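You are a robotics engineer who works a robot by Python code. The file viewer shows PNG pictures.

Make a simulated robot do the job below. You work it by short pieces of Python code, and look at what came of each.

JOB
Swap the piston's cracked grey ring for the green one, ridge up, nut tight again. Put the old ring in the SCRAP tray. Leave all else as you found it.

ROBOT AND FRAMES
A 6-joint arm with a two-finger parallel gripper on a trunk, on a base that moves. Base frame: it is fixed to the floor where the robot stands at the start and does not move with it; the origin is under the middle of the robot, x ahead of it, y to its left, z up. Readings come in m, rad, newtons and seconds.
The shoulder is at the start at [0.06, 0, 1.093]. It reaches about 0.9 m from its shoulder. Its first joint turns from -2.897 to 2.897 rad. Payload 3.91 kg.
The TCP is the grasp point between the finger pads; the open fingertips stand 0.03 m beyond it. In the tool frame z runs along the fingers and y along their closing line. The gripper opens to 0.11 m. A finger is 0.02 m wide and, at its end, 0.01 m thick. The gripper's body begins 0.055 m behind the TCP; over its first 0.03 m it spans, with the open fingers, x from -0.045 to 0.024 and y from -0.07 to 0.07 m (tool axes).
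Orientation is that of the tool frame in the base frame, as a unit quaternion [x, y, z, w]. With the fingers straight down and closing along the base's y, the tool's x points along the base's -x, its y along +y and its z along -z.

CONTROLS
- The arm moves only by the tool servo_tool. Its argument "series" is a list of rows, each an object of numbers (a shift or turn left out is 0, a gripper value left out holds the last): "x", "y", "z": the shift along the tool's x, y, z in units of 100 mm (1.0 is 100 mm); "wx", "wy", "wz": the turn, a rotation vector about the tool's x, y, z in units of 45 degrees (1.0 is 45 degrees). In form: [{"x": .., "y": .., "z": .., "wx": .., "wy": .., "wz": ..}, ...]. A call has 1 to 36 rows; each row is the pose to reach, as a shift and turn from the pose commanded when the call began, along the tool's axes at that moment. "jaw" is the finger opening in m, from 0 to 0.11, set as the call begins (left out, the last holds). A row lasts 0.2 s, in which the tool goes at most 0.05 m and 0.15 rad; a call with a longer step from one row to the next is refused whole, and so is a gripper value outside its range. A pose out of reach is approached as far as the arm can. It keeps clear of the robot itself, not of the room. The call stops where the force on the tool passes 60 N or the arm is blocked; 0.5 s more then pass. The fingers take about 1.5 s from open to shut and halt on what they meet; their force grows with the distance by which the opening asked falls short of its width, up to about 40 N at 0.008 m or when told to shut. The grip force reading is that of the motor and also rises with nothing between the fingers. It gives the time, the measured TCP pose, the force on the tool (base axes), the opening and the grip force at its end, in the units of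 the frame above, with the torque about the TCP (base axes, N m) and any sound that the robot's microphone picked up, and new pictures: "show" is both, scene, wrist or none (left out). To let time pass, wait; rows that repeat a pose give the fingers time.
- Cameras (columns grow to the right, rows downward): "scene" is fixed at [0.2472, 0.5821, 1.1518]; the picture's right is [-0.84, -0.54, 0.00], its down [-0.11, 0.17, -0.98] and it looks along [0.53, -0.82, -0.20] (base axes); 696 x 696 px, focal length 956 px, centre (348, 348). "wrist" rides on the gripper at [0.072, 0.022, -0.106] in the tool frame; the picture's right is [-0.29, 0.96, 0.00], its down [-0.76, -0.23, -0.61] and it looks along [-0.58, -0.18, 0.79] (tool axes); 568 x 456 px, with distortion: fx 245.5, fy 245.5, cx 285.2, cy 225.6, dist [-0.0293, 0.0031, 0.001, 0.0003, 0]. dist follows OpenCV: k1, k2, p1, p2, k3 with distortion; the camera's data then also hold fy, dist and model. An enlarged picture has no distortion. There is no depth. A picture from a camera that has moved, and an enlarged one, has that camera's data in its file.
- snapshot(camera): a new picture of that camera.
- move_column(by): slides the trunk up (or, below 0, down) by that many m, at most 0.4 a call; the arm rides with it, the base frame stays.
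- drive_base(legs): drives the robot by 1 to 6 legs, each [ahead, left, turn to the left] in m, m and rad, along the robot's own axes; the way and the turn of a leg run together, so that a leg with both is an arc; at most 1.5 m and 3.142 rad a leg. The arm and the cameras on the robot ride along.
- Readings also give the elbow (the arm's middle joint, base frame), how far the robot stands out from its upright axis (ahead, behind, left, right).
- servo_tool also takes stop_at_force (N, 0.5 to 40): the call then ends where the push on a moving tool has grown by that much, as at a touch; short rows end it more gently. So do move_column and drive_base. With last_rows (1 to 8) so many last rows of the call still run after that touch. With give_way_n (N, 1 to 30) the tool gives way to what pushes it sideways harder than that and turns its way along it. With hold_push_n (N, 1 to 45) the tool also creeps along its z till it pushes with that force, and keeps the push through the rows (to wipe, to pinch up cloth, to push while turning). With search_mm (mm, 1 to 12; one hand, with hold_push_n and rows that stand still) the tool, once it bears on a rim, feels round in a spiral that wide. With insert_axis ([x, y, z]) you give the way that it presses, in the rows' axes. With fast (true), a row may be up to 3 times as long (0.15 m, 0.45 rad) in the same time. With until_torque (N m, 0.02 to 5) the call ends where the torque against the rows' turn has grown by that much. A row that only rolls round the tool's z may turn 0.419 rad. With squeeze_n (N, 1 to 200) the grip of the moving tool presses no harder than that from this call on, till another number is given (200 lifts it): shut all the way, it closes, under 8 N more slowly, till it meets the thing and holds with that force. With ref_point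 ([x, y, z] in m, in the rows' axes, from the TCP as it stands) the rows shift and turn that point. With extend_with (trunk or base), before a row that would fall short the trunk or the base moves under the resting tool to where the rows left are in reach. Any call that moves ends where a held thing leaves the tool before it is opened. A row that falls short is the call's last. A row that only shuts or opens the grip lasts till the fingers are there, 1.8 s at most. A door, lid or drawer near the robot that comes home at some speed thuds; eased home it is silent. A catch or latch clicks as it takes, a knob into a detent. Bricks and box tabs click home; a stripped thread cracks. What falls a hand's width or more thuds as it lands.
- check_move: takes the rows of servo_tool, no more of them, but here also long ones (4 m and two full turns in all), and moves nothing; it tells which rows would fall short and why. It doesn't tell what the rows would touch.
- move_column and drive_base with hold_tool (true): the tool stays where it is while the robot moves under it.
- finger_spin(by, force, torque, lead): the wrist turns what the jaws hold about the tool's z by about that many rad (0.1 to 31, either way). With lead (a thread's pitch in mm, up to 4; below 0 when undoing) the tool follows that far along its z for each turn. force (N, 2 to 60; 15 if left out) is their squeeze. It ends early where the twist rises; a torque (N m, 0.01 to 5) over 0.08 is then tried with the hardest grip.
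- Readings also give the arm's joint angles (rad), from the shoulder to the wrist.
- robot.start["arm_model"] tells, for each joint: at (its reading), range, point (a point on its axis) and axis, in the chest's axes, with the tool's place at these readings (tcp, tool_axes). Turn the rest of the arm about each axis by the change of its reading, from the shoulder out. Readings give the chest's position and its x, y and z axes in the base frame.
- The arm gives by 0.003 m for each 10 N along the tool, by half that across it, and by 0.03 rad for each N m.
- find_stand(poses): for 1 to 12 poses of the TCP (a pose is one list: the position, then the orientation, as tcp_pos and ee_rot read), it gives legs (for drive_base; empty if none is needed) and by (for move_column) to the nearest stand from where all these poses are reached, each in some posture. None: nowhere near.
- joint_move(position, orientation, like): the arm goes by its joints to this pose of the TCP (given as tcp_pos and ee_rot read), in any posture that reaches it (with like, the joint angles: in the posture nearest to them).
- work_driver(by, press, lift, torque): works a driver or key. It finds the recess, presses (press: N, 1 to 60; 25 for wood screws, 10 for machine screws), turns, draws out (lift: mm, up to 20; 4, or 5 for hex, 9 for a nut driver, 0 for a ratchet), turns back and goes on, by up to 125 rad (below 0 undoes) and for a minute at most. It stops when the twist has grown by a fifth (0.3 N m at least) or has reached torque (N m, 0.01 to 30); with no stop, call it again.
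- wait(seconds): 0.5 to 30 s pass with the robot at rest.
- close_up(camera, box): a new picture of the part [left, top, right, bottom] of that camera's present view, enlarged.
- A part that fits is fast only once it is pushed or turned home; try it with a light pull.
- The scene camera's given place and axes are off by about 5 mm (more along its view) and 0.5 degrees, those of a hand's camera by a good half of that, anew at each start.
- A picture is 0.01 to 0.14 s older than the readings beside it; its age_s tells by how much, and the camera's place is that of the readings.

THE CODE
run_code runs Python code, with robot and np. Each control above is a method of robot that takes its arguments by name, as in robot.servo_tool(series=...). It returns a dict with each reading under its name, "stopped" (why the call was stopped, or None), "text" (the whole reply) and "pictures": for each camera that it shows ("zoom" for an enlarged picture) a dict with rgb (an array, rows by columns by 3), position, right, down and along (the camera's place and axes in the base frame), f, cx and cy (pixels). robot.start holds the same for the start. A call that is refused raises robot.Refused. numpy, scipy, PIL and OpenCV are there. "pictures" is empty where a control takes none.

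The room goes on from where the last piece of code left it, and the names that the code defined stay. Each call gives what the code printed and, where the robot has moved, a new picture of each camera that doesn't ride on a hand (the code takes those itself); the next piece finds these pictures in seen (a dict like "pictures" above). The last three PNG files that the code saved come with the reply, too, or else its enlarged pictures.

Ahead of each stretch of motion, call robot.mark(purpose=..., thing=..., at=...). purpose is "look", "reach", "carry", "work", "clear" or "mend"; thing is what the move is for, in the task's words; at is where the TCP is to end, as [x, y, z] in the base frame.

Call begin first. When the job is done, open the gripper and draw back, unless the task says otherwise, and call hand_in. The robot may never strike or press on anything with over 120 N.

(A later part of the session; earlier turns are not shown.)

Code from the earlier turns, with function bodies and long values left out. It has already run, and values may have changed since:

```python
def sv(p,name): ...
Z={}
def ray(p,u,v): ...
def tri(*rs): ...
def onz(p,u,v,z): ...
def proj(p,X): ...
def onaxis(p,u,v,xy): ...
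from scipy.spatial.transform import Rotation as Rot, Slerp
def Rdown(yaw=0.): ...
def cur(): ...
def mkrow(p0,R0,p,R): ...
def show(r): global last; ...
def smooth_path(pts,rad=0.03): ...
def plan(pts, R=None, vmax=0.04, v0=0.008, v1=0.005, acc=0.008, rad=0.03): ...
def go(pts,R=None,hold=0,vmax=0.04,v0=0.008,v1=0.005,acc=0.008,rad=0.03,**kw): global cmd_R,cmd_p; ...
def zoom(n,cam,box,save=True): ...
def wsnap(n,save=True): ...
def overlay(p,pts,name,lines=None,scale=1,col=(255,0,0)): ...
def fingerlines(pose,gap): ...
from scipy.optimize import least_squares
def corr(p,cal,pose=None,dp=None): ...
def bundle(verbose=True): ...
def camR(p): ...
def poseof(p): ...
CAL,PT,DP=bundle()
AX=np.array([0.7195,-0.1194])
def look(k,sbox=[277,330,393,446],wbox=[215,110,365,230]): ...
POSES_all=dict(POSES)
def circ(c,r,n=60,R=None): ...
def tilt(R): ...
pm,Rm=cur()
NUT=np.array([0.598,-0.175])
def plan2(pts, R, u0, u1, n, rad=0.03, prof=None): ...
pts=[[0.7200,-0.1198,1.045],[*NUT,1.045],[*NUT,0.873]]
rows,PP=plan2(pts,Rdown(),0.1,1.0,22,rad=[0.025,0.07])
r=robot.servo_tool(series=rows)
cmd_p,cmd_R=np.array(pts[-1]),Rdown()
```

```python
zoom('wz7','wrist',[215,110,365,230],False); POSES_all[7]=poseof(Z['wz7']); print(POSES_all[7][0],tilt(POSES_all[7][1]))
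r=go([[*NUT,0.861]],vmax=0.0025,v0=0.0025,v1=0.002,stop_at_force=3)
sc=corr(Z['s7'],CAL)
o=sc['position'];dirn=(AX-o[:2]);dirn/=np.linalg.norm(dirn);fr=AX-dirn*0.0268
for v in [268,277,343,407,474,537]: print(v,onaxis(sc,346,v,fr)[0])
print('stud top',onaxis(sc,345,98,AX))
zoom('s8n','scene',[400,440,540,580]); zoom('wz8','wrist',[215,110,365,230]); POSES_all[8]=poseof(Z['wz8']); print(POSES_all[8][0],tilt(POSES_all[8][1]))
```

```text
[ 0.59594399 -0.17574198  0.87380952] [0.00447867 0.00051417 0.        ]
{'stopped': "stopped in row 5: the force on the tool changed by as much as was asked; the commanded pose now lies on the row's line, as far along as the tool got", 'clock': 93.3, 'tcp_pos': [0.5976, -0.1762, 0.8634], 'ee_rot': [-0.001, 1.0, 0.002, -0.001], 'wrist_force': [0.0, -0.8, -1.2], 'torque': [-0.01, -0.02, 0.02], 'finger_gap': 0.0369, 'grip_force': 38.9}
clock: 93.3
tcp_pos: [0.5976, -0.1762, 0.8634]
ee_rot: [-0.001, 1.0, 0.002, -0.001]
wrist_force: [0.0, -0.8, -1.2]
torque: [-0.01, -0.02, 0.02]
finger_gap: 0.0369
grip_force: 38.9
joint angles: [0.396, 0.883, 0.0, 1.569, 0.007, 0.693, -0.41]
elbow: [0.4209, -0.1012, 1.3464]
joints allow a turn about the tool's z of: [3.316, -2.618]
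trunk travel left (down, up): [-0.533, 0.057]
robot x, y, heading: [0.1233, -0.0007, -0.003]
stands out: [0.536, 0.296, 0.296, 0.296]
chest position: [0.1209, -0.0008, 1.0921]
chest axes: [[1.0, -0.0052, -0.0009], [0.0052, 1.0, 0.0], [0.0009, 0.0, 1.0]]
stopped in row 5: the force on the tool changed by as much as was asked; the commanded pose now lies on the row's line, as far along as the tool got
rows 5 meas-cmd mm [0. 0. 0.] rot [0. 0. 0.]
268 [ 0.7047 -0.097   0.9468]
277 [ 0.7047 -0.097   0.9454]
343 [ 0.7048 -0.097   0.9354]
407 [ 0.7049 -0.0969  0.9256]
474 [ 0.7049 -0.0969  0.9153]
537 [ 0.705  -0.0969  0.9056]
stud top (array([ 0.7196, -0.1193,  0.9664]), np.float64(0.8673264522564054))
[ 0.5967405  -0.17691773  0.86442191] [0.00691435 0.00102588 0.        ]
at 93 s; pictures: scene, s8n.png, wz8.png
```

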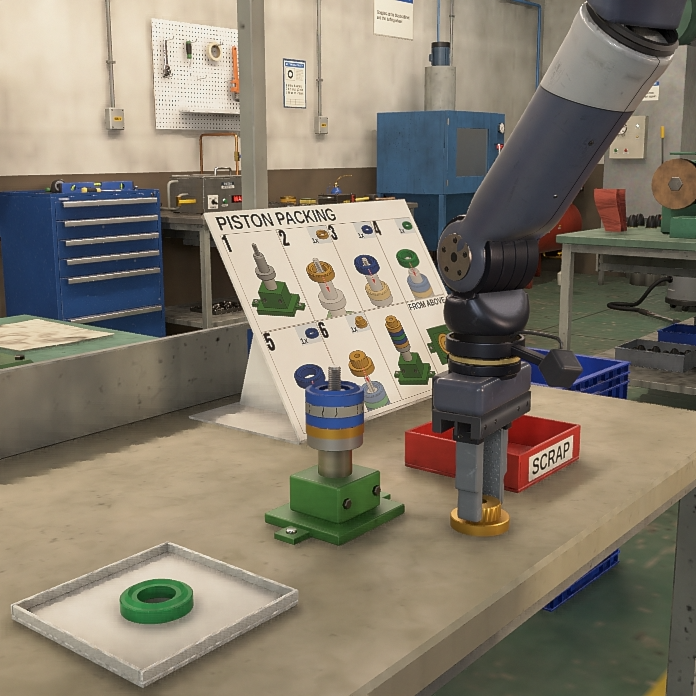

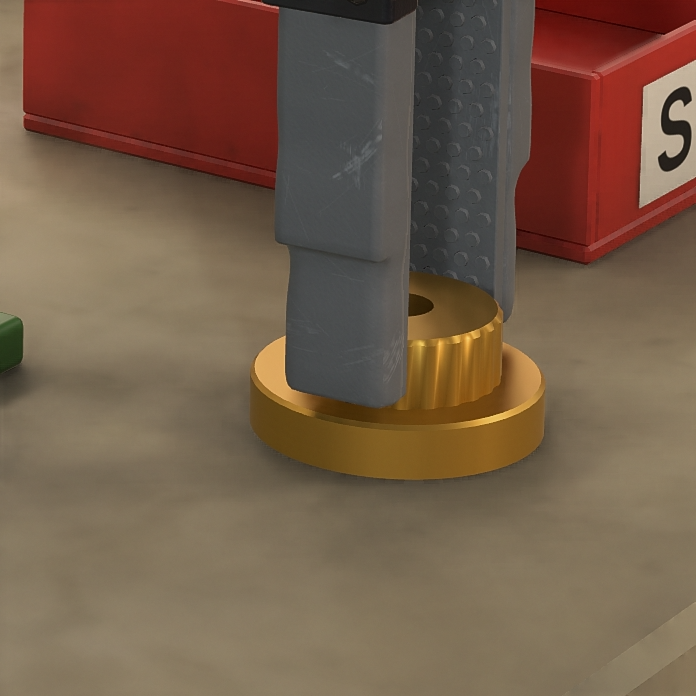

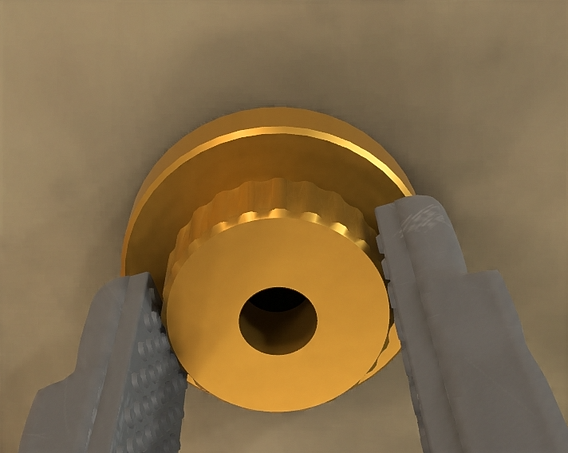

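```python
NUTPOSE=np.array([0.5972,-0.1764,0.8638])
cmd_p=np.array([0.5972,-0.1759,0.8636]); cmd_R=Rot.from_rotvec([0.003,0.001,0.001])*Rdown()
robot.mark(purpose='clear',thing='nut',at=[0.597,-0.176,0.864])
r=robot.servo_tool(series=[{}],jaw=0.068); show(r)
robot.mark(purpose='reach',thing='upper blue ring',at=[*AX,0.9672])
r=go([[*cmd_p[:2],1.02],[*AX,1.02],[*AX,0.9672]],R=Rdown(),rad=[0.07,0.03],v1=0.003,acc=0.006)
def blend(k,w=0.5):
    global cmd_p,cmd_R
    pm=(cur()[0]+POSES_all[k][0])/2; e=((cur()[1]*cmd_R.inv()).as_rotvec()+(POSES_all[k][1]*cmd_R.inv()).as_rotvec())/2
    cmd_p=cmd_p+w*(pm-cmd_p); cmd_R=Rot.from_rotvec(0.6*w*e)*cmd_R
look(9,sbox=[277,350,393,466])
```

```text
{'stopped': None, 'clock': 94.2, 'tcp_pos': [0.5977, -0.1759, 0.8633], 'ee_rot': [-0.001, 1.0, 0.002, -0.001], 'wrist_force': [0.6, 0.3, 0.0], 'torque': [0.03, -0.01, -0.03], 'finger_gap': 0.0678, 'grip_force': 0.0}
{'stopped': None, 'clock': 97.1, 'tcp_pos': [0.72, -0.1201, 0.9673], 'ee_rot': [-0.002, 1.0, -0.003, -0.001], 'wrist_force': [-0.2, -0.3, 0.9], 'torque': [-0.05, -0.03, 0.0], 'finger_gap': 0.0678, 'grip_force': 0.1}
rows 13 meas-cmd mm [ 0.5 -0.7  0.1] rot [-0.006  0.002  0.004]
pose from picture [ 0.7188 -0.1198  0.9682] [-0.0022  0.003   0.0019]
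at 97 s; pictures: scene, s9.png, wz9.png
```

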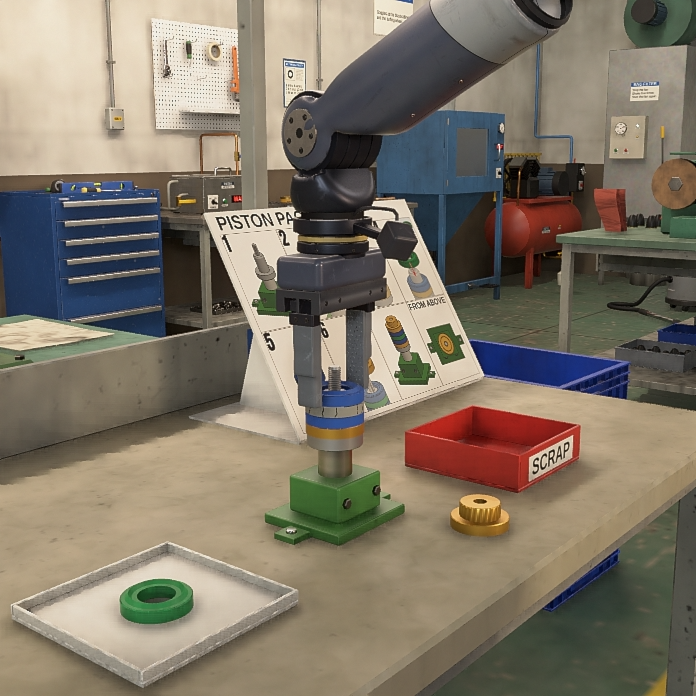

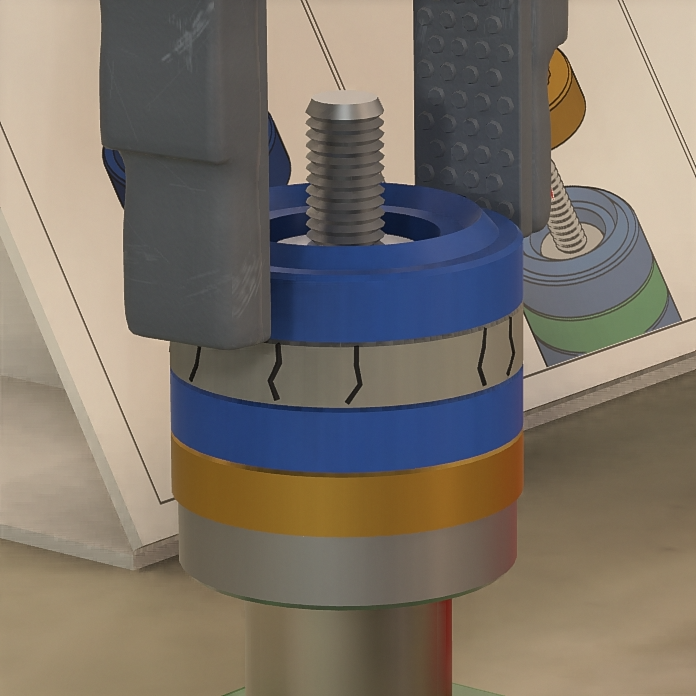

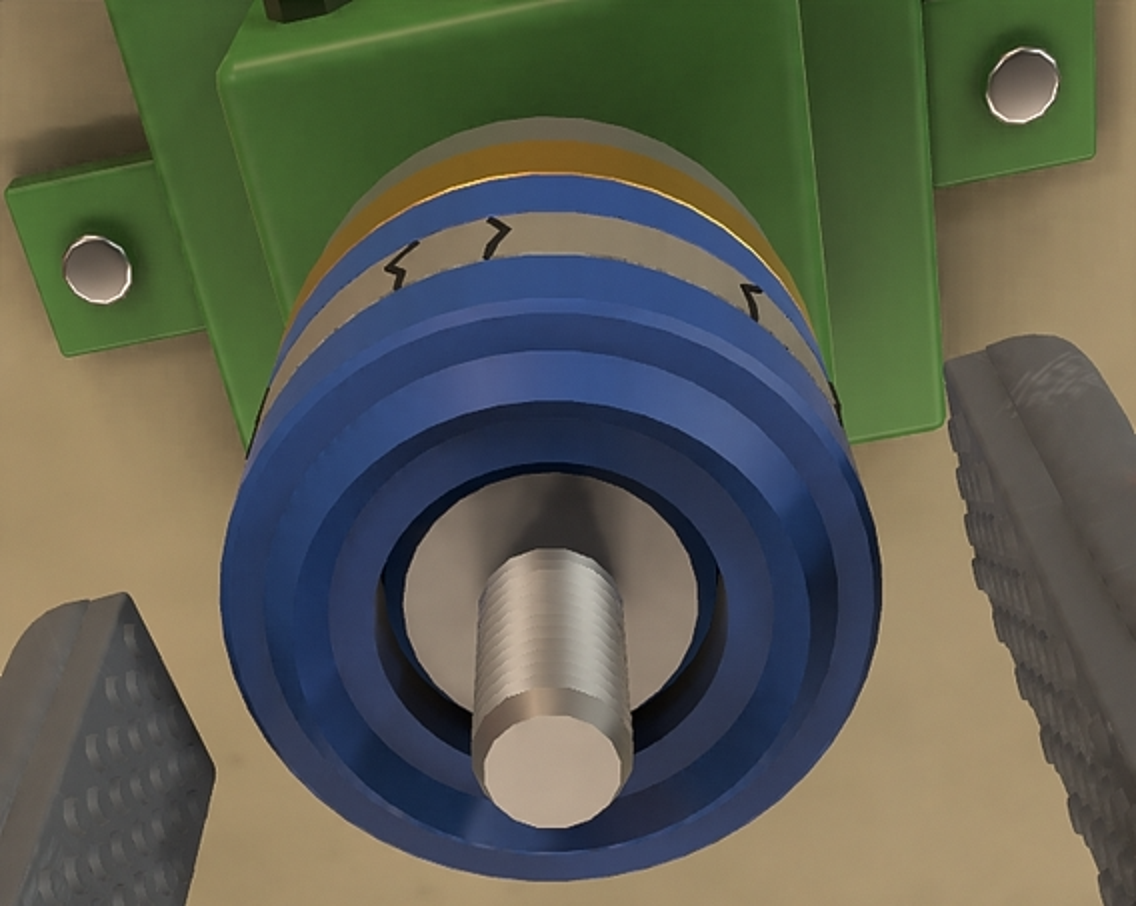

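```python
sc=corr(Z['s9'],CAL)
zt_=onaxis(sc,271,341,[0.7095,-0.0855])[0]; print('tip',zt_,onaxis(sc,234,350,[0.7105,-0.0785])[0])
L=fingerlines(POSES_all[9],0.068)+[circ([*AX,0.9354],0.0268),circ([*AX,0.9460],0.0142)]
overlay(sc,None,'o9.png',L)
if 0.9362<zt_[2]<0.939:
    r=robot.servo_tool(series=[{}],jaw=0,squeeze_n=20); show(r)
    look(10,sbox=[277,350,393,466])
```

```text
tip [ 0.7101 -0.0851  0.9376] [ 0.7116 -0.0778  0.9378]
{'stopped': None, 'clock': 98.4, 'tcp_pos': [0.7197, -0.1202, 0.9677], 'ee_rot': [-0.002, 1.0, -0.002, 0.0], 'wrist_force': [0.4, 0.1, 0.8], 'torque': [-0.03, -0.02, -0.03], 'finger_gap': 0.0528, 'grip_force': 19.8}
pose from picture [ 0.7185 -0.1199  0.9685] [-0.0003  0.0016  0.0019]
at 98 s; pictures: scene, o9.png, s10.png, wz10.png
```

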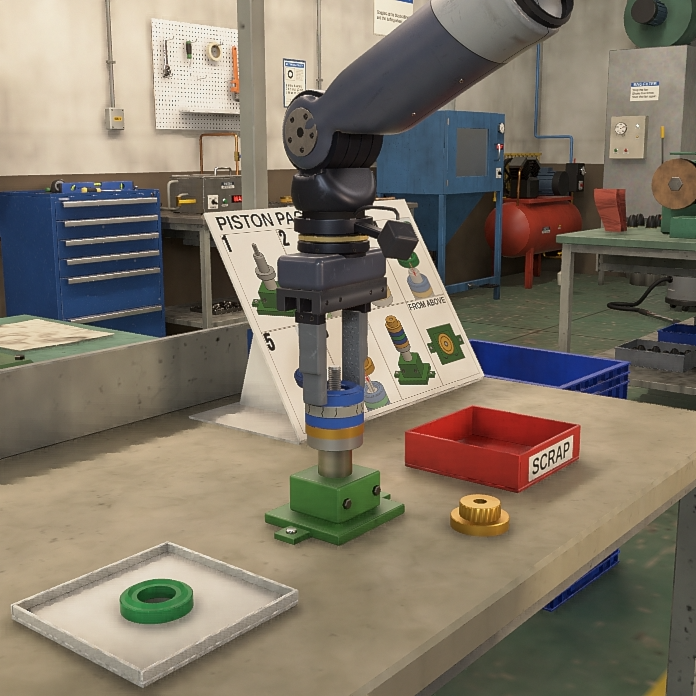

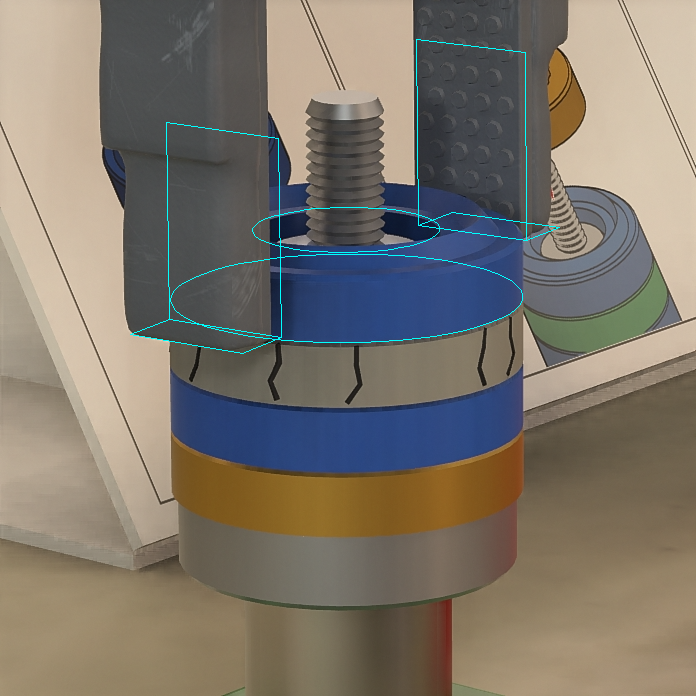

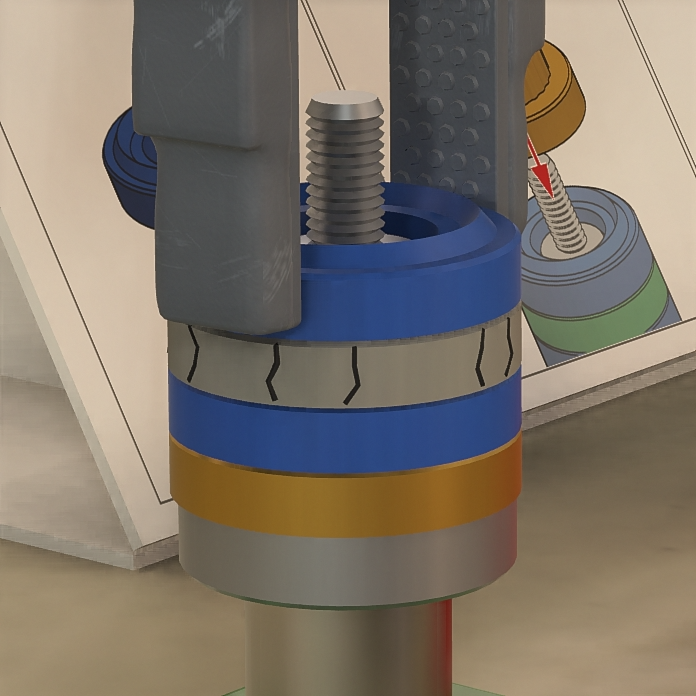

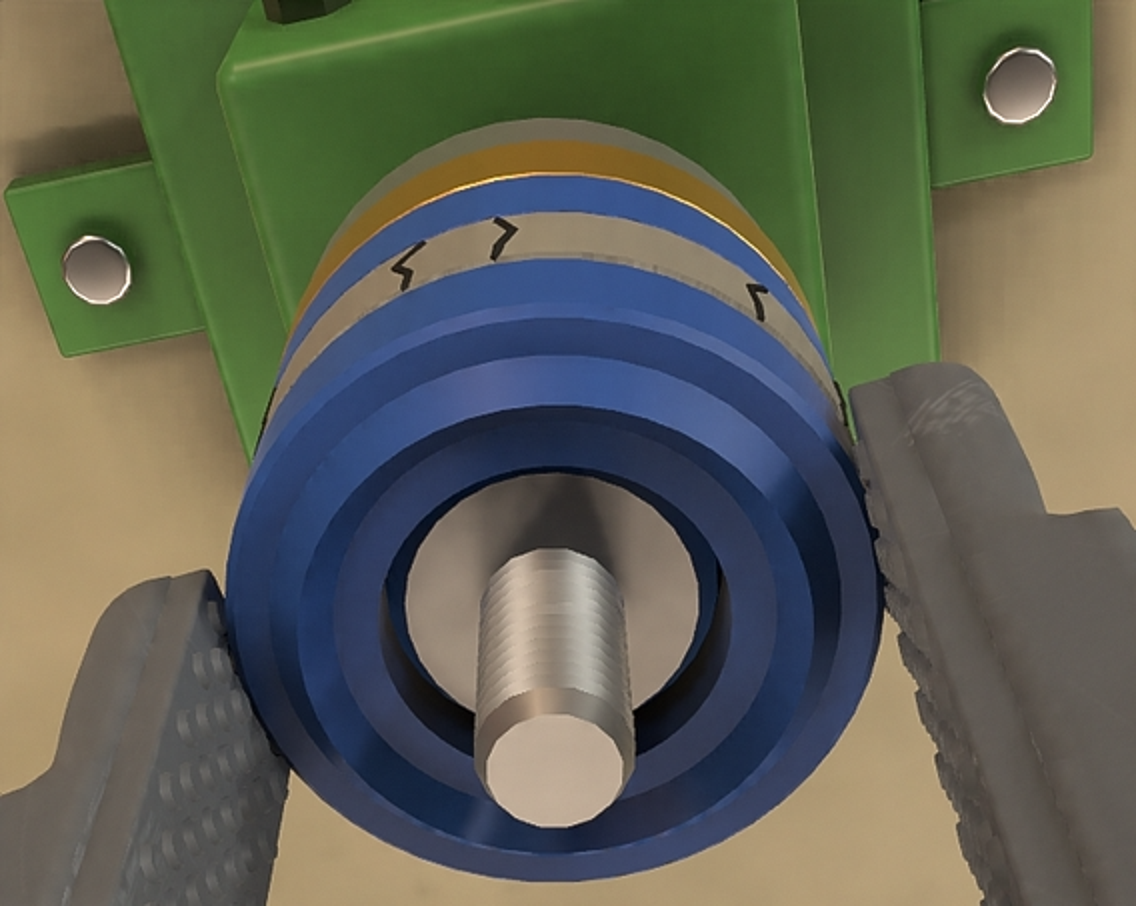

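```python
BLUE=np.array([0.603,-0.065])
robot.mark(purpose='carry',thing='upper blue ring',at=[*BLUE,0.8525])
r=go([[*AX,1.025],[*BLUE,1.025],[*BLUE,0.866]],rad=[0.022,0.07],v0=0.003,v1=0.004,acc=0.005)
zoom('s11','scene',[277,350,393,466]); zoom('s11b','scene',[350,470,490,610]); zoom('wz11','wrist',[215,110,365,230]); POSES_all[11]=poseof(Z['wz11']); print(POSES_all[11][0],tilt(POSES_all[11][1]))
```

```text
{'stopped': None, 'clock': 101.7, 'tcp_pos': [0.6034, -0.0638, 0.8663], 'ee_rot': [-0.002, 1.0, 0.001, -0.003], 'wrist_force': [1.1, -0.3, 0.1], 'torque': [-0.02, 0.0, 0.02], 'finger_gap': 0.0303, 'grip_force': 16.8}
rows 15 meas-cmd mm [0.4 1.2 0.3] rot [0.002 0.006 0.004]
[ 0.6028665  -0.06342167  0.86612606] [0.00303535 0.00493242 0.        ]
at 102 s; pictures: scene, s11.png, s11b.png, wz11.png
```

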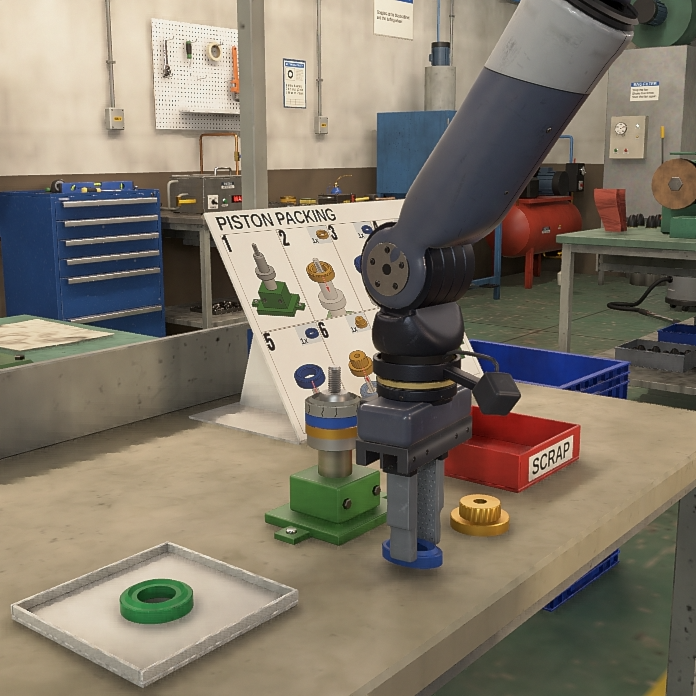

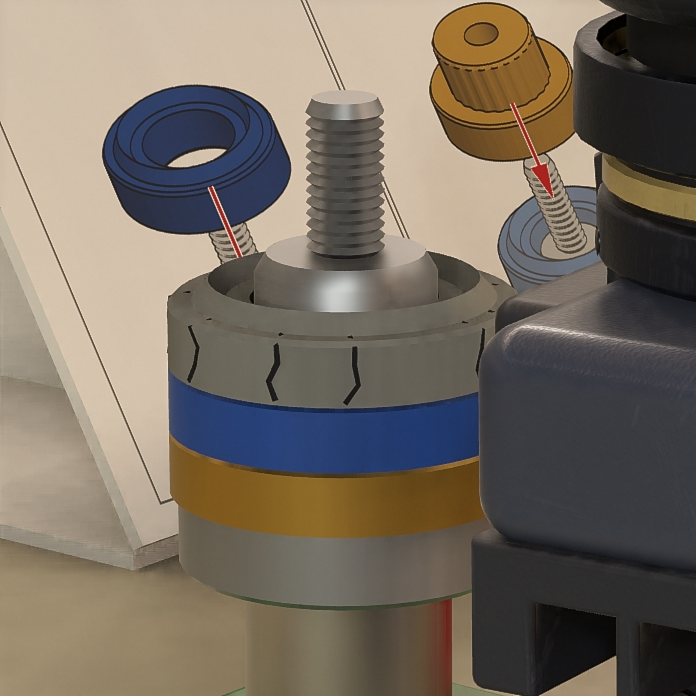

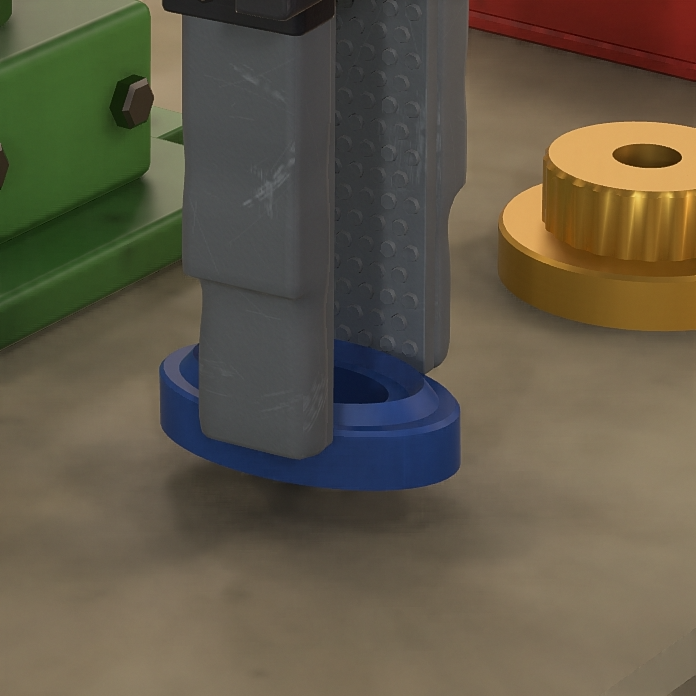

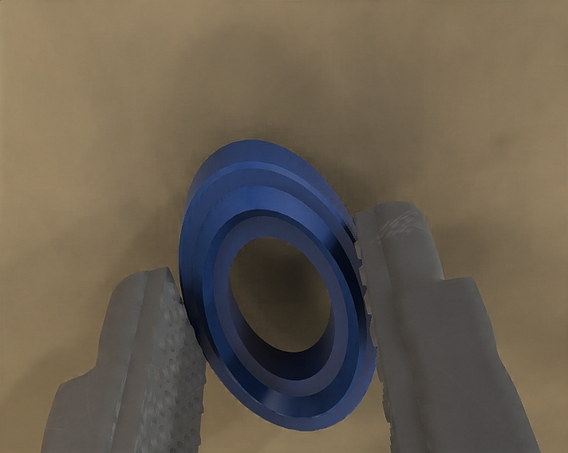

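```python
blend(11,0.6)
r=go([[*BLUE,0.849]],R=Rdown(),vmax=0.003,v0=0.003,v1=0.002,stop_at_force=2.5)
zoom('wz12','wrist',[215,110,365,230],False); POSES_all[12]=poseof(Z['wz12']); print(POSES_all[12][0],tilt(POSES_all[12][1]))
if r['stopped']:
    robot.mark(purpose='clear',thing='upper blue ring',at=list(cur()[0]))
    r=robot.servo_tool(series=[{}],jaw=0.068); show(r)
zoom('s12b','scene',[350,470,490,610]); zoom('wz12b','wrist',[215,110,365,230])
```

```text
{'stopped': "stopped in row 5: the force on the tool changed by as much as was asked; the commanded pose now lies on the row's line, as far along as the tool got", 'clock': 103.2, 'tcp_pos': [0.6038, -0.0651, 0.8574], 'ee_rot': [-0.002, 1.0, 0.001, -0.003], 'wrist_force': [-0.2, 0.2, -0.7], 'torque': [0.02, 0.0, -0.02], 'finger_gap': 0.0303, 'grip_force': 16.9}
clock: 103.2
tcp_pos: [0.6038, -0.0651, 0.8574]
ee_rot: [-0.002, 1.0, 0.001, -0.003]
wrist_force: [-0.2, 0.2, -0.7]
torque: [0.02, 0.0, -0.02]
finger_gap: 0.0303
grip_force: 16.9
joint angles: [0.147, 0.859, 0.0, 1.658, 0.0, 0.63, -0.155]
elbow: [0.4327, -0.0406, 1.3537]
joints allow a turn about the tool's z of: [3.142, -2.793]
trunk travel left (down, up): [-0.533, 0.057]
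robot x, y, heading: [0.1233, -0.0007, -0.003]
stands out: [0.536, 0.296, 0.296, 0.296]
chest position: [0.1209, -0.0005, 1.0921]
chest axes: [[1.0, -0.0052, -0.0009], [0.0052, 1.0, -0.0003], [0.0009, 0.0003, 1.0]]
stopped in row 5: the force on the tool changed by as much as was asked; the commanded pose now lies on the row's line, as far along as the tool got
rows 6 meas-cmd mm [0. 0. 0.] rot [0. 0. 0.]
[ 0.60353289 -0.06586276  0.85861204] [0.00187557 0.00548637 0.        ]
{'stopped': None, 'clock': 103.9, 'tcp_pos': [0.6025, -0.0637, 0.8569], 'ee_rot': [-0.001, 1.0, -0.004, -0.001], 'wrist_force': [0.0, -0.3, -0.9], 'torque': [-0.02, -0.04, -0.01], 'finger_gap': 0.0682, 'grip_force': 0.1}
at 104 s; pictures: scene, s12b.png, wz12b.png
```

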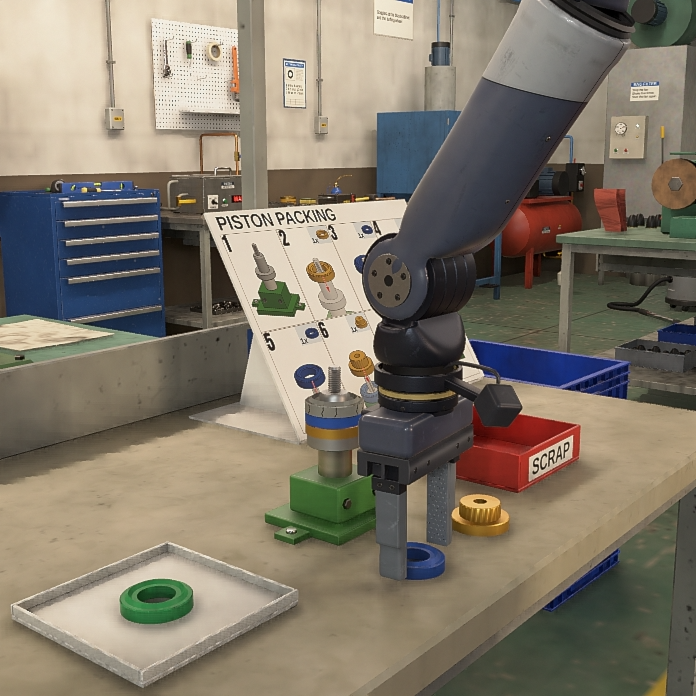

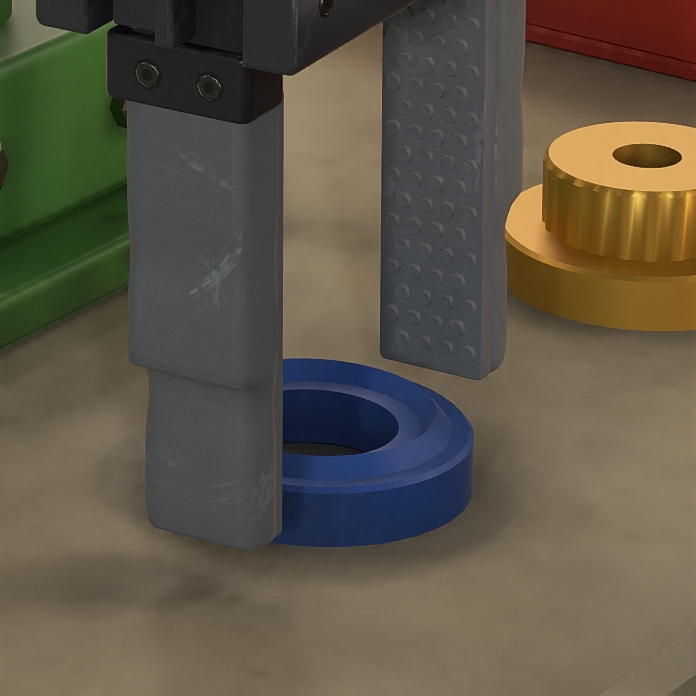

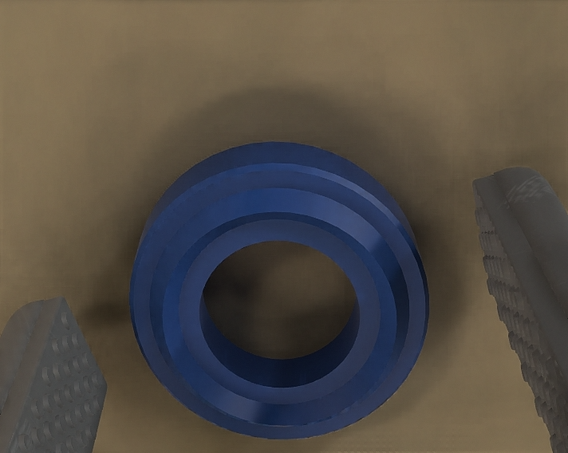

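```python
POSES_all['12b']=poseof(Z['wz12b']); print(POSES_all['12b'][0],tilt(POSES_all['12b'][1]))
cmd_p=np.array([0.6028,-0.0646,0.8572]); cmd_R=Rot.from_rotvec([-0.001,0.001,0.001])*Rdown()
robot.mark(purpose='reach',thing='cracked grey ring',at=[*AX,0.957])
r=go([[*cmd_p[:2],1.02],[*AX,1.02],[*AX,0.9570]],R=Rdown(),rad=[0.07,0.03],v1=0.003,acc=0.006)
look(13,sbox=[277,350,393,466])
sc=corr(Z['s13'],CAL)
L=fingerlines((np.array([*AX,0.957]),Rdown()),0.0695)
overlay(sc,None,'o13.png',L)
```

```text
[ 0.60267997 -0.06449076  0.85783088] [-0.0051629   0.00038653  0.        ]
{'stopped': None, 'clock': 106.8, 'tcp_pos': [0.7209, -0.1204, 0.957], 'ee_rot': [0.002, 1.0, -0.001, -0.001], 'wrist_force': [-0.9, 0.6, 0.2], 'torque': [0.02, -0.04, -0.01], 'finger_gap': 0.0682, 'grip_force': 0.0}
rows 13 meas-cmd mm [ 1.4 -1.   0. ] rot [-0.002  0.002 -0.004]
pose from picture [ 0.7201 -0.12    0.9563] [-0.0009  0.0004 -0.0048]
at 107 s; pictures: scene, s13.png, wz13.png, o13.png
```

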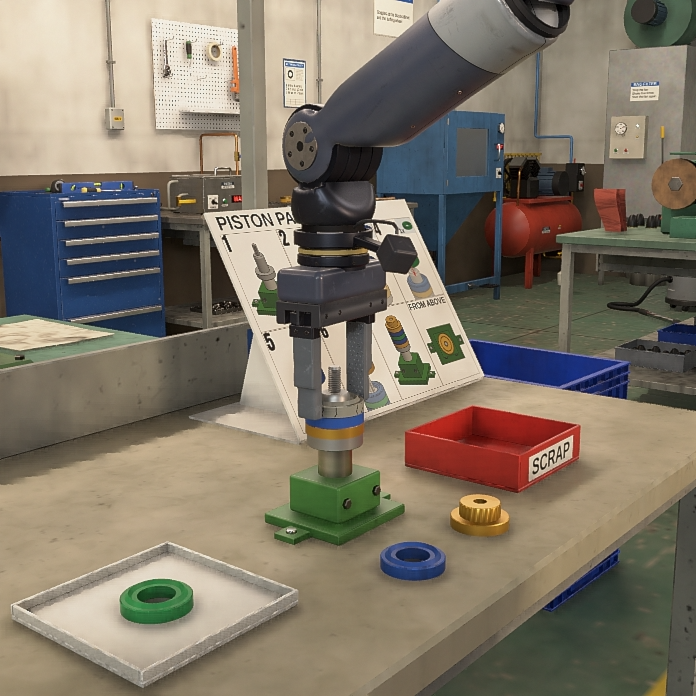

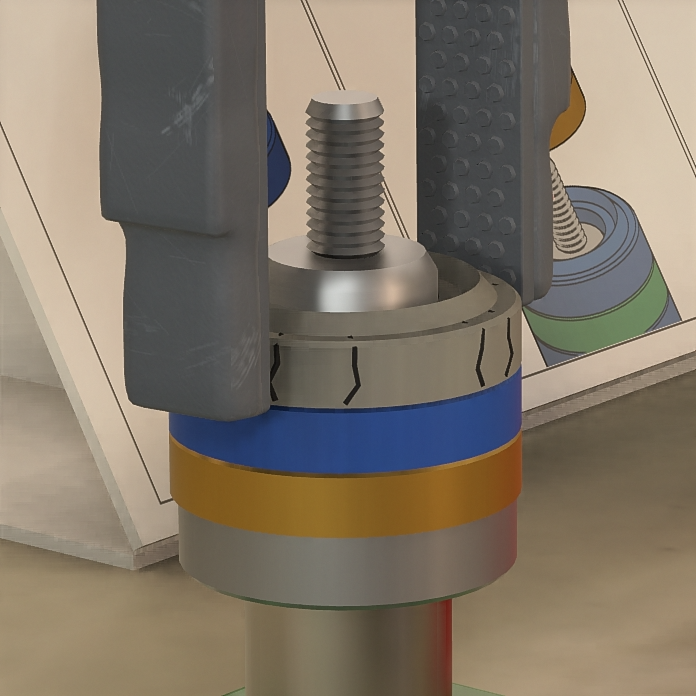

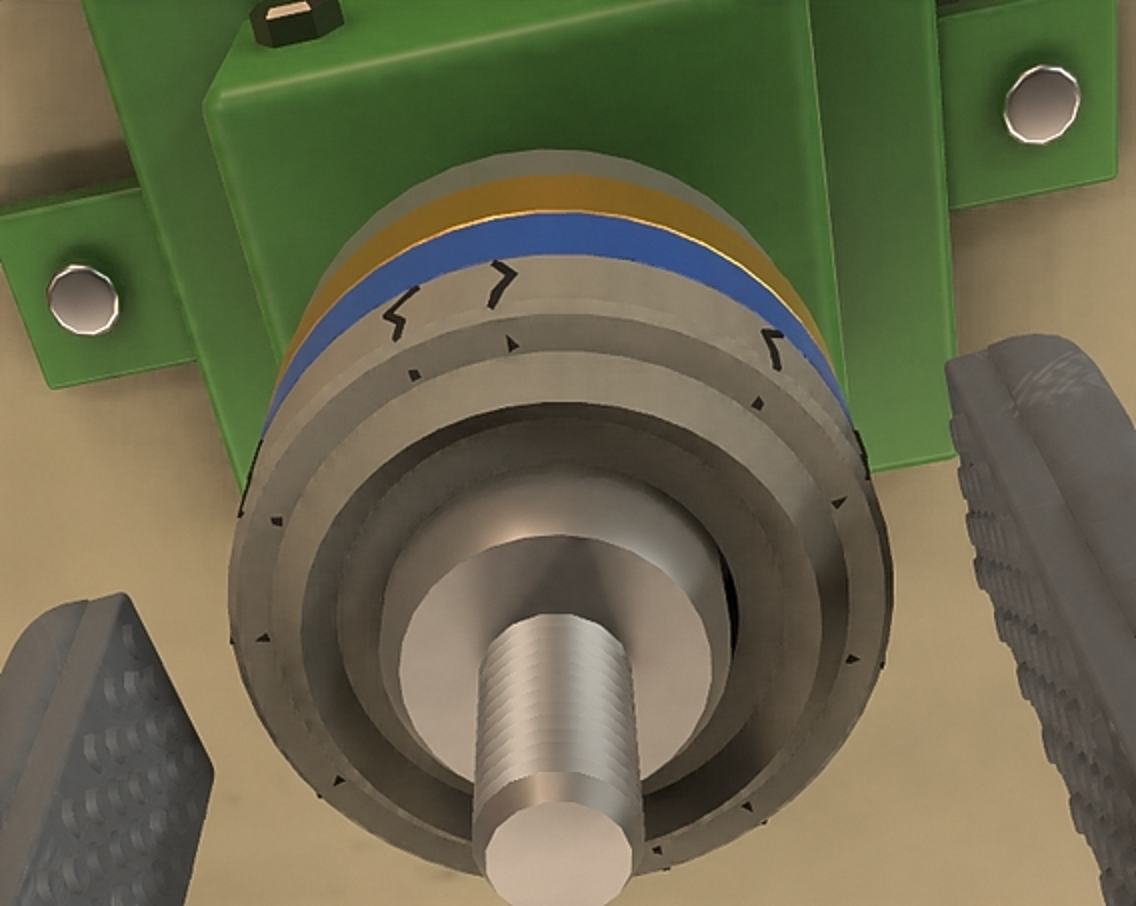

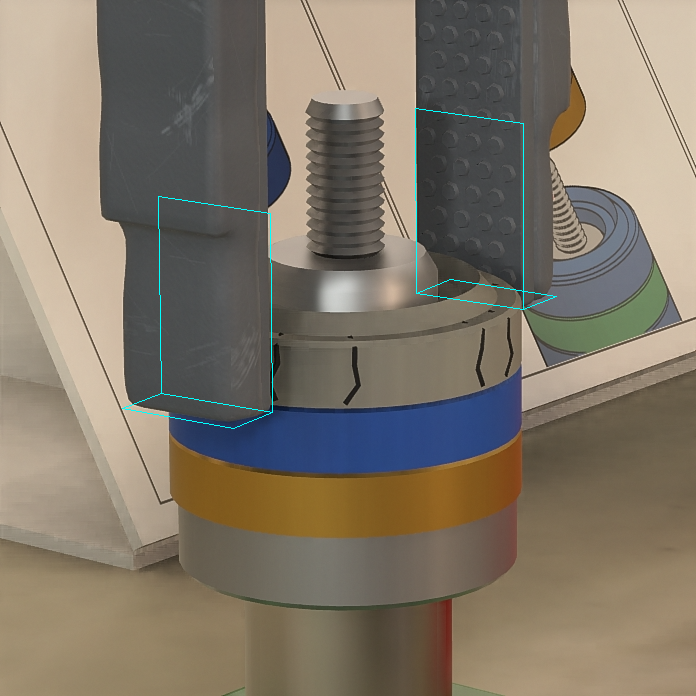

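```python
r=robot.servo_tool(series=[{}],jaw=0,squeeze_n=5); show(r)
zoom('wz14','wrist',[215,110,365,230]); zoom('s14','scene',[277,350,393,466],False)
robot.mark(purpose='carry',thing='cracked grey ring',at=[0.664,-0.348,0.858])
cmd_p=cmd_p+np.array([0.0003,-0.0003,0])
r=go([[*AX,1.012]],v0=0.002,v1=0.008,acc=0.003,vmax=0.015)
look(15,sbox=[277,330,393,446])
```

```text
{'stopped': None, 'clock': 108.2, 'tcp_pos': [0.72, -0.1201, 0.9569], 'ee_rot': [0.001, 1.0, 0.0, 0.0], 'wrist_force': [0.4, 0.1, 0.6], 'torque': [0.08, -0.02, -0.03], 'finger_gap': 0.0533, 'grip_force': 4.5}
{'stopped': 'stopped in row 7: the held thing left the tool; the commanded pose is now the measured one', 'clock': 111.3, 'tcp_pos': [0.7195, -0.1195, 1.0133], 'ee_rot': [0.002, 1.0, 0.001, 0.0], 'wrist_force': [0.4, 0.5, 0.0], 'torque': [-0.02, -0.01, 0.0], 'finger_gap': 0.0287, 'grip_force': 0.0}
clock: 111.3
tcp_pos: [0.7195, -0.1195, 1.0133]
ee_rot: [0.002, 1.0, 0.001, 0.0]
wrist_force: [0.4, 0.5, 0.0]
torque: [-0.02, -0.01, 0.0]
finger_gap: 0.0287
grip_force: 0.0
joint angles: [0.215, 0.822, 0.0, 1.103, 0.002, 1.216, -0.216]
elbow: [0.4164, -0.0533, 1.3611]
joints allow a turn about the tool's z of: [3.142, -2.793]
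trunk travel left (down, up): [-0.533, 0.057]
robot x, y, heading: [0.1233, -0.0007, -0.003]
stands out: [0.646, 0.296, 0.296, 0.296]
chest position: [0.121, -0.0006, 1.0921]
chest axes: [[1.0, -0.0052, -0.0011], [0.0052, 1.0, -0.0002], [0.0011, 0.0001, 1.0]]
stopped in row 7: the held thing left the tool; the commanded pose is now the measured one
rows 7 meas-cmd mm [0. 0. 0.] rot [0. 0. 0.]
pose from picture [ 0.7191 -0.1204  1.012 ] [ 0.0035  0.0021 -0.0046]
at 112 s; pictures: scene, wz14.png, s15.png, wz15.png
```

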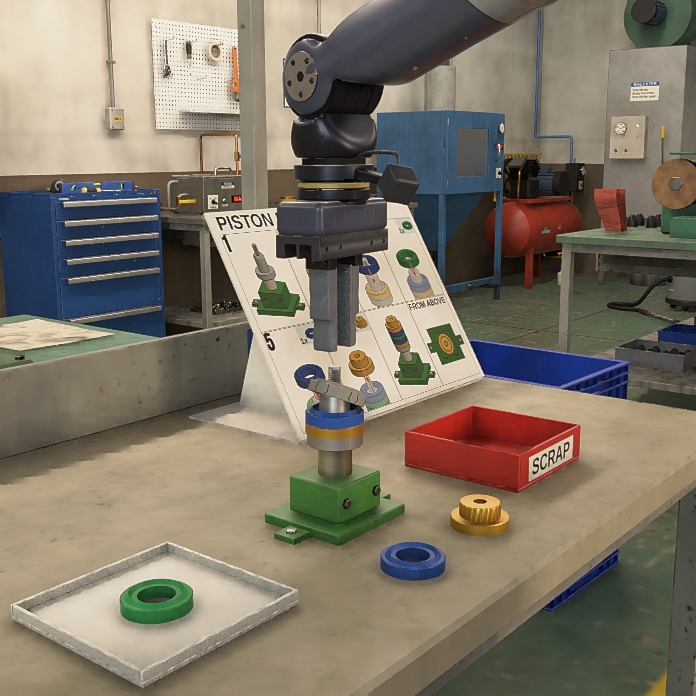

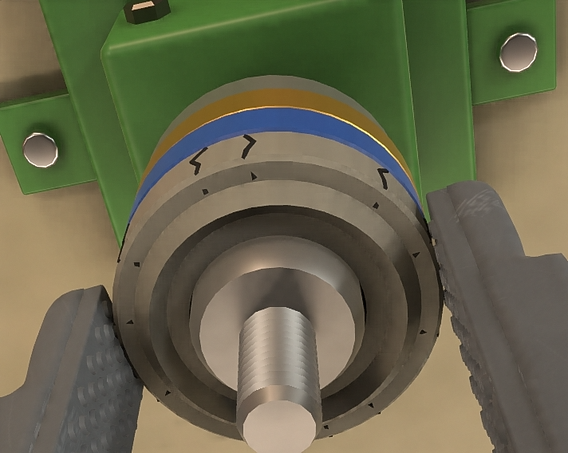

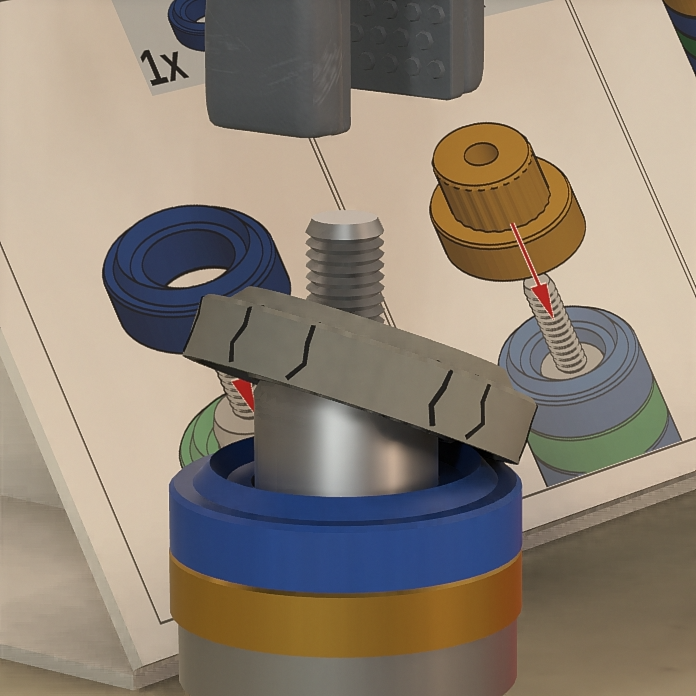

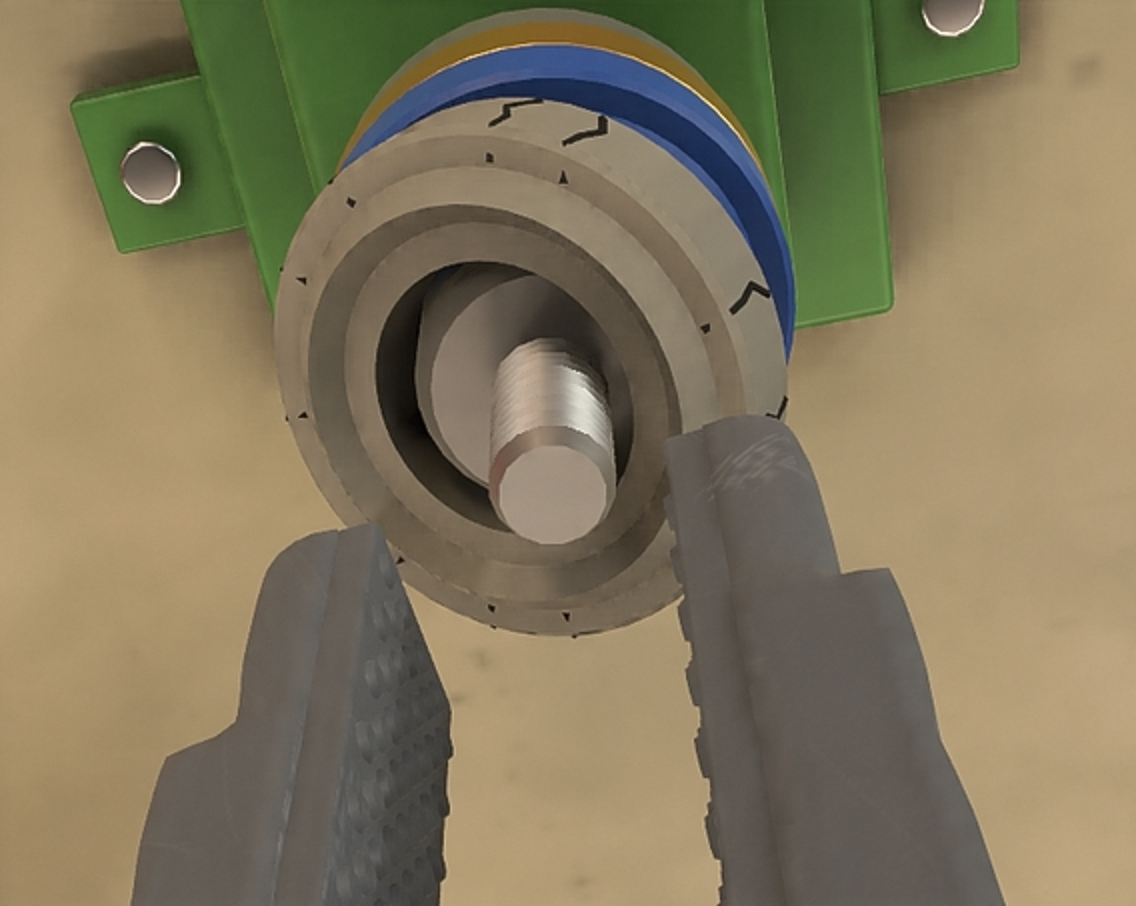

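```python
def fitring(obs,c0,t0=(0,0),fix=None):
    # obs: (camera, radius, height over the ring's underside, points)
    def res(x):
        R=Rot.from_rotvec([x[3],x[4],0]);out=[]
        for cam,rad,h,pts in obs:
            C=proj(cam,circ(x[:3]+R.apply([0,0,h]),rad,361,R)); A,B=C[:-1],C[1:]
            mm=np.linalg.norm(x[:3]-cam['position'])/cam['f']*1000
            for p in np.array(pts,float):
                d=B-A;t=np.clip(((p-A)*d).sum(1)/(d*d).sum(1),0,1);e=p-(A+t[:,None]*d);i=np.argmin((e*e).sum(1))
                out.append(mm*np.linalg.norm(e[i])*np.sign(d[i,0]*e[i,1]-d[i,1]*e[i,0]))
        if fix is not None: out+=list(fix(x))
        return np.array(out)
    s=least_squares(res,np.r_[c0,t0],x_scale=[.001]*3+[.02]*2); print('rms mm',np.sqrt((s.fun**2).mean()).round(2))
    return s.x
wc=corr(Z['wz15'],CAL,POSES_all[15]); sc=corr(Z['s15'],CAL)
x=fitring([(wc,0.0142,0.0103,np.array([(376,370),(480,262),(540,277),(600,338),(634,420),(620,480),(490,527),(420,480),(385,420),(400,300)])/2),
 (sc,0.0267,0,[(183,354),(520,464),(345,402),(260,378),(440,434)]),(sc,0.0267,0.0098,[(203,296),(537,406)])],[0.718,-0.122,0.938],(0.3,-0.2))
print(x.round(4)); Rg=Rot.from_rotvec([x[3],x[4],0]); gc=x[:3]+Rg.apply([0,0,0.005]); print('mid',gc,'tilt',np.hypot(x[3],x[4]),'axis dir',np.degrees(np.arctan2(x[4],x[3])))
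L=[circ(x[:3],0.0267,60,Rg),circ(x[:3]+Rg.apply([0,0,.01]),0.0267,60,Rg),circ(x[:3]+Rg.apply([0,0,.0103]),0.0142,60,Rg)]
overlay(sc,None,'o1.png',L);overlay(wc,None,'o2.png',L,2)
```

```text
rms mm 0.33
[ 0.719  -0.1205  0.936   0.4167 -0.1173]
mid [ 0.718416   -0.12248452  0.94058399] tilt 0.43288823965589035 axis dir -15.718507883889623
at 112 s; pictures: o1.png, o2.png
```

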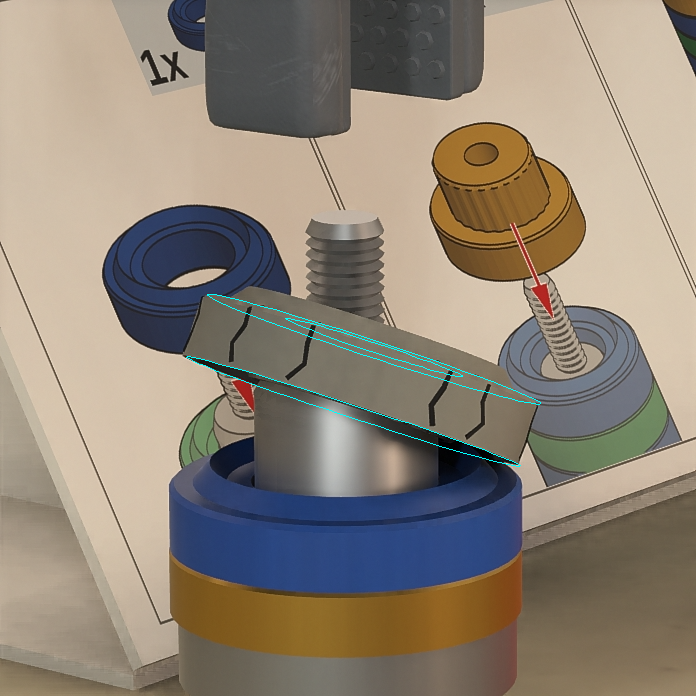

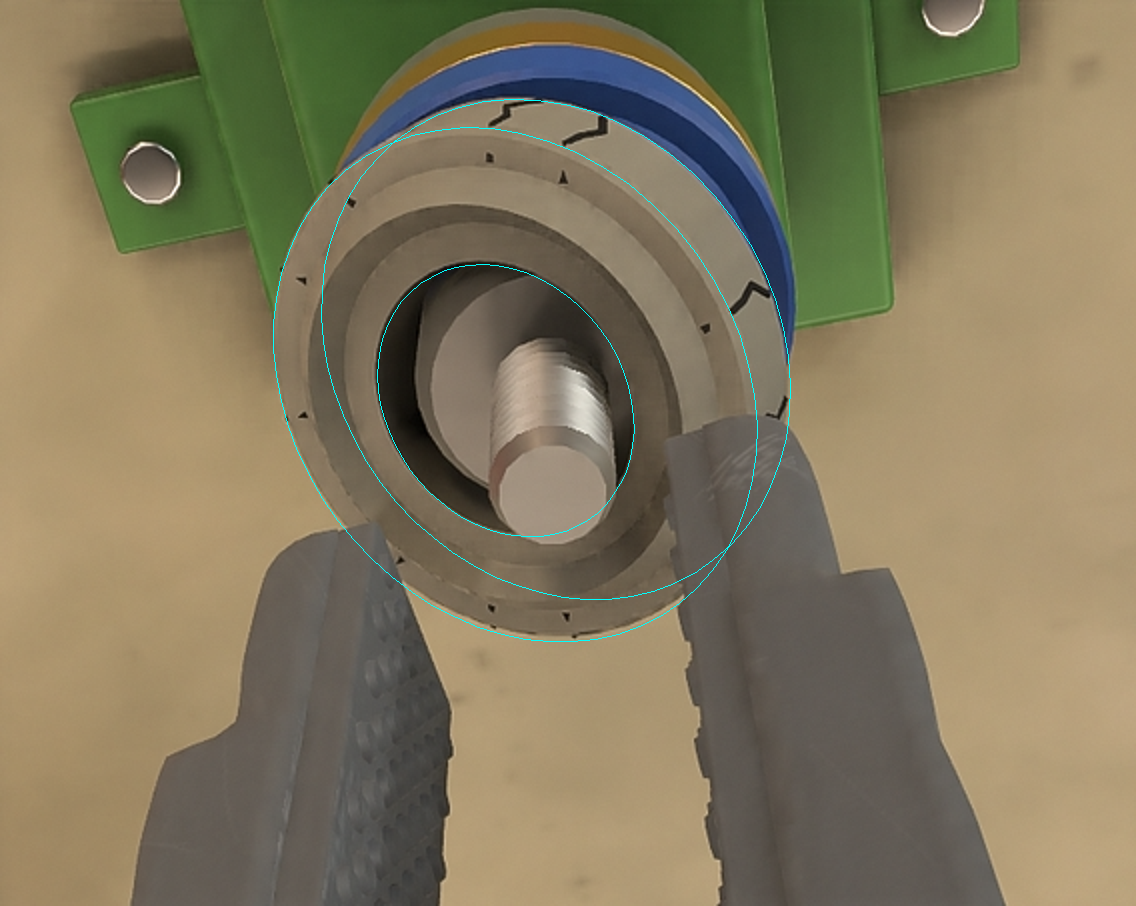

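```python
cmd_p=np.array([0.7194,-0.1198,1.0127]); cmd_R=Rot.from_rotvec([0.0025,0.001,-0.004])*Rdown()
robot.mark(purpose='mend',thing='cracked grey ring',at=[0.7185,-0.1224,0.9615])
pts=[[0.7185,-0.1224,0.9615]]
rows,PP=plan2(pts,Rdown(1.297),0,0.75,14)
# descend slowly at first, while the fingers open
n=len(rows); 
for i,row in enumerate(rows):
    u=(i+1)/n; s=np.interp(u,[0,0.3,0.55,0.85,1],[0,0.17,0.45,0.9,1])
    m=mkrow(cmd_p,cmd_R,cmd_p+s*(np.array(pts[0])-cmd_p),cmd_R); row.update(x=m['x'],y=m['y'],z=m['z'])
r=robot.servo_tool(series=rows,jaw=0.072,squeeze_n=12); show(r)
cmd_p,cmd_R=np.array(pts[0]),Rdown(1.297)
look(16,sbox=[277,350,393,466])
```

```text
{'stopped': None, 'clock': 115.1, 'tcp_pos': [0.7191, -0.1216, 0.9609], 'ee_rot': [-0.604, 0.797, -0.003, 0.002], 'wrist_force': [0.3, -0.1, 0.0], 'torque': [0.0, -0.03, 0.0], 'finger_gap': 0.0716, 'grip_force': 0.1}
pose from picture [ 0.7185 -0.1233  0.9601] [-4.2000e-03 -1.2000e-03  1.2961e+00]
at 115 s; pictures: scene, s16.png, wz16.png
```

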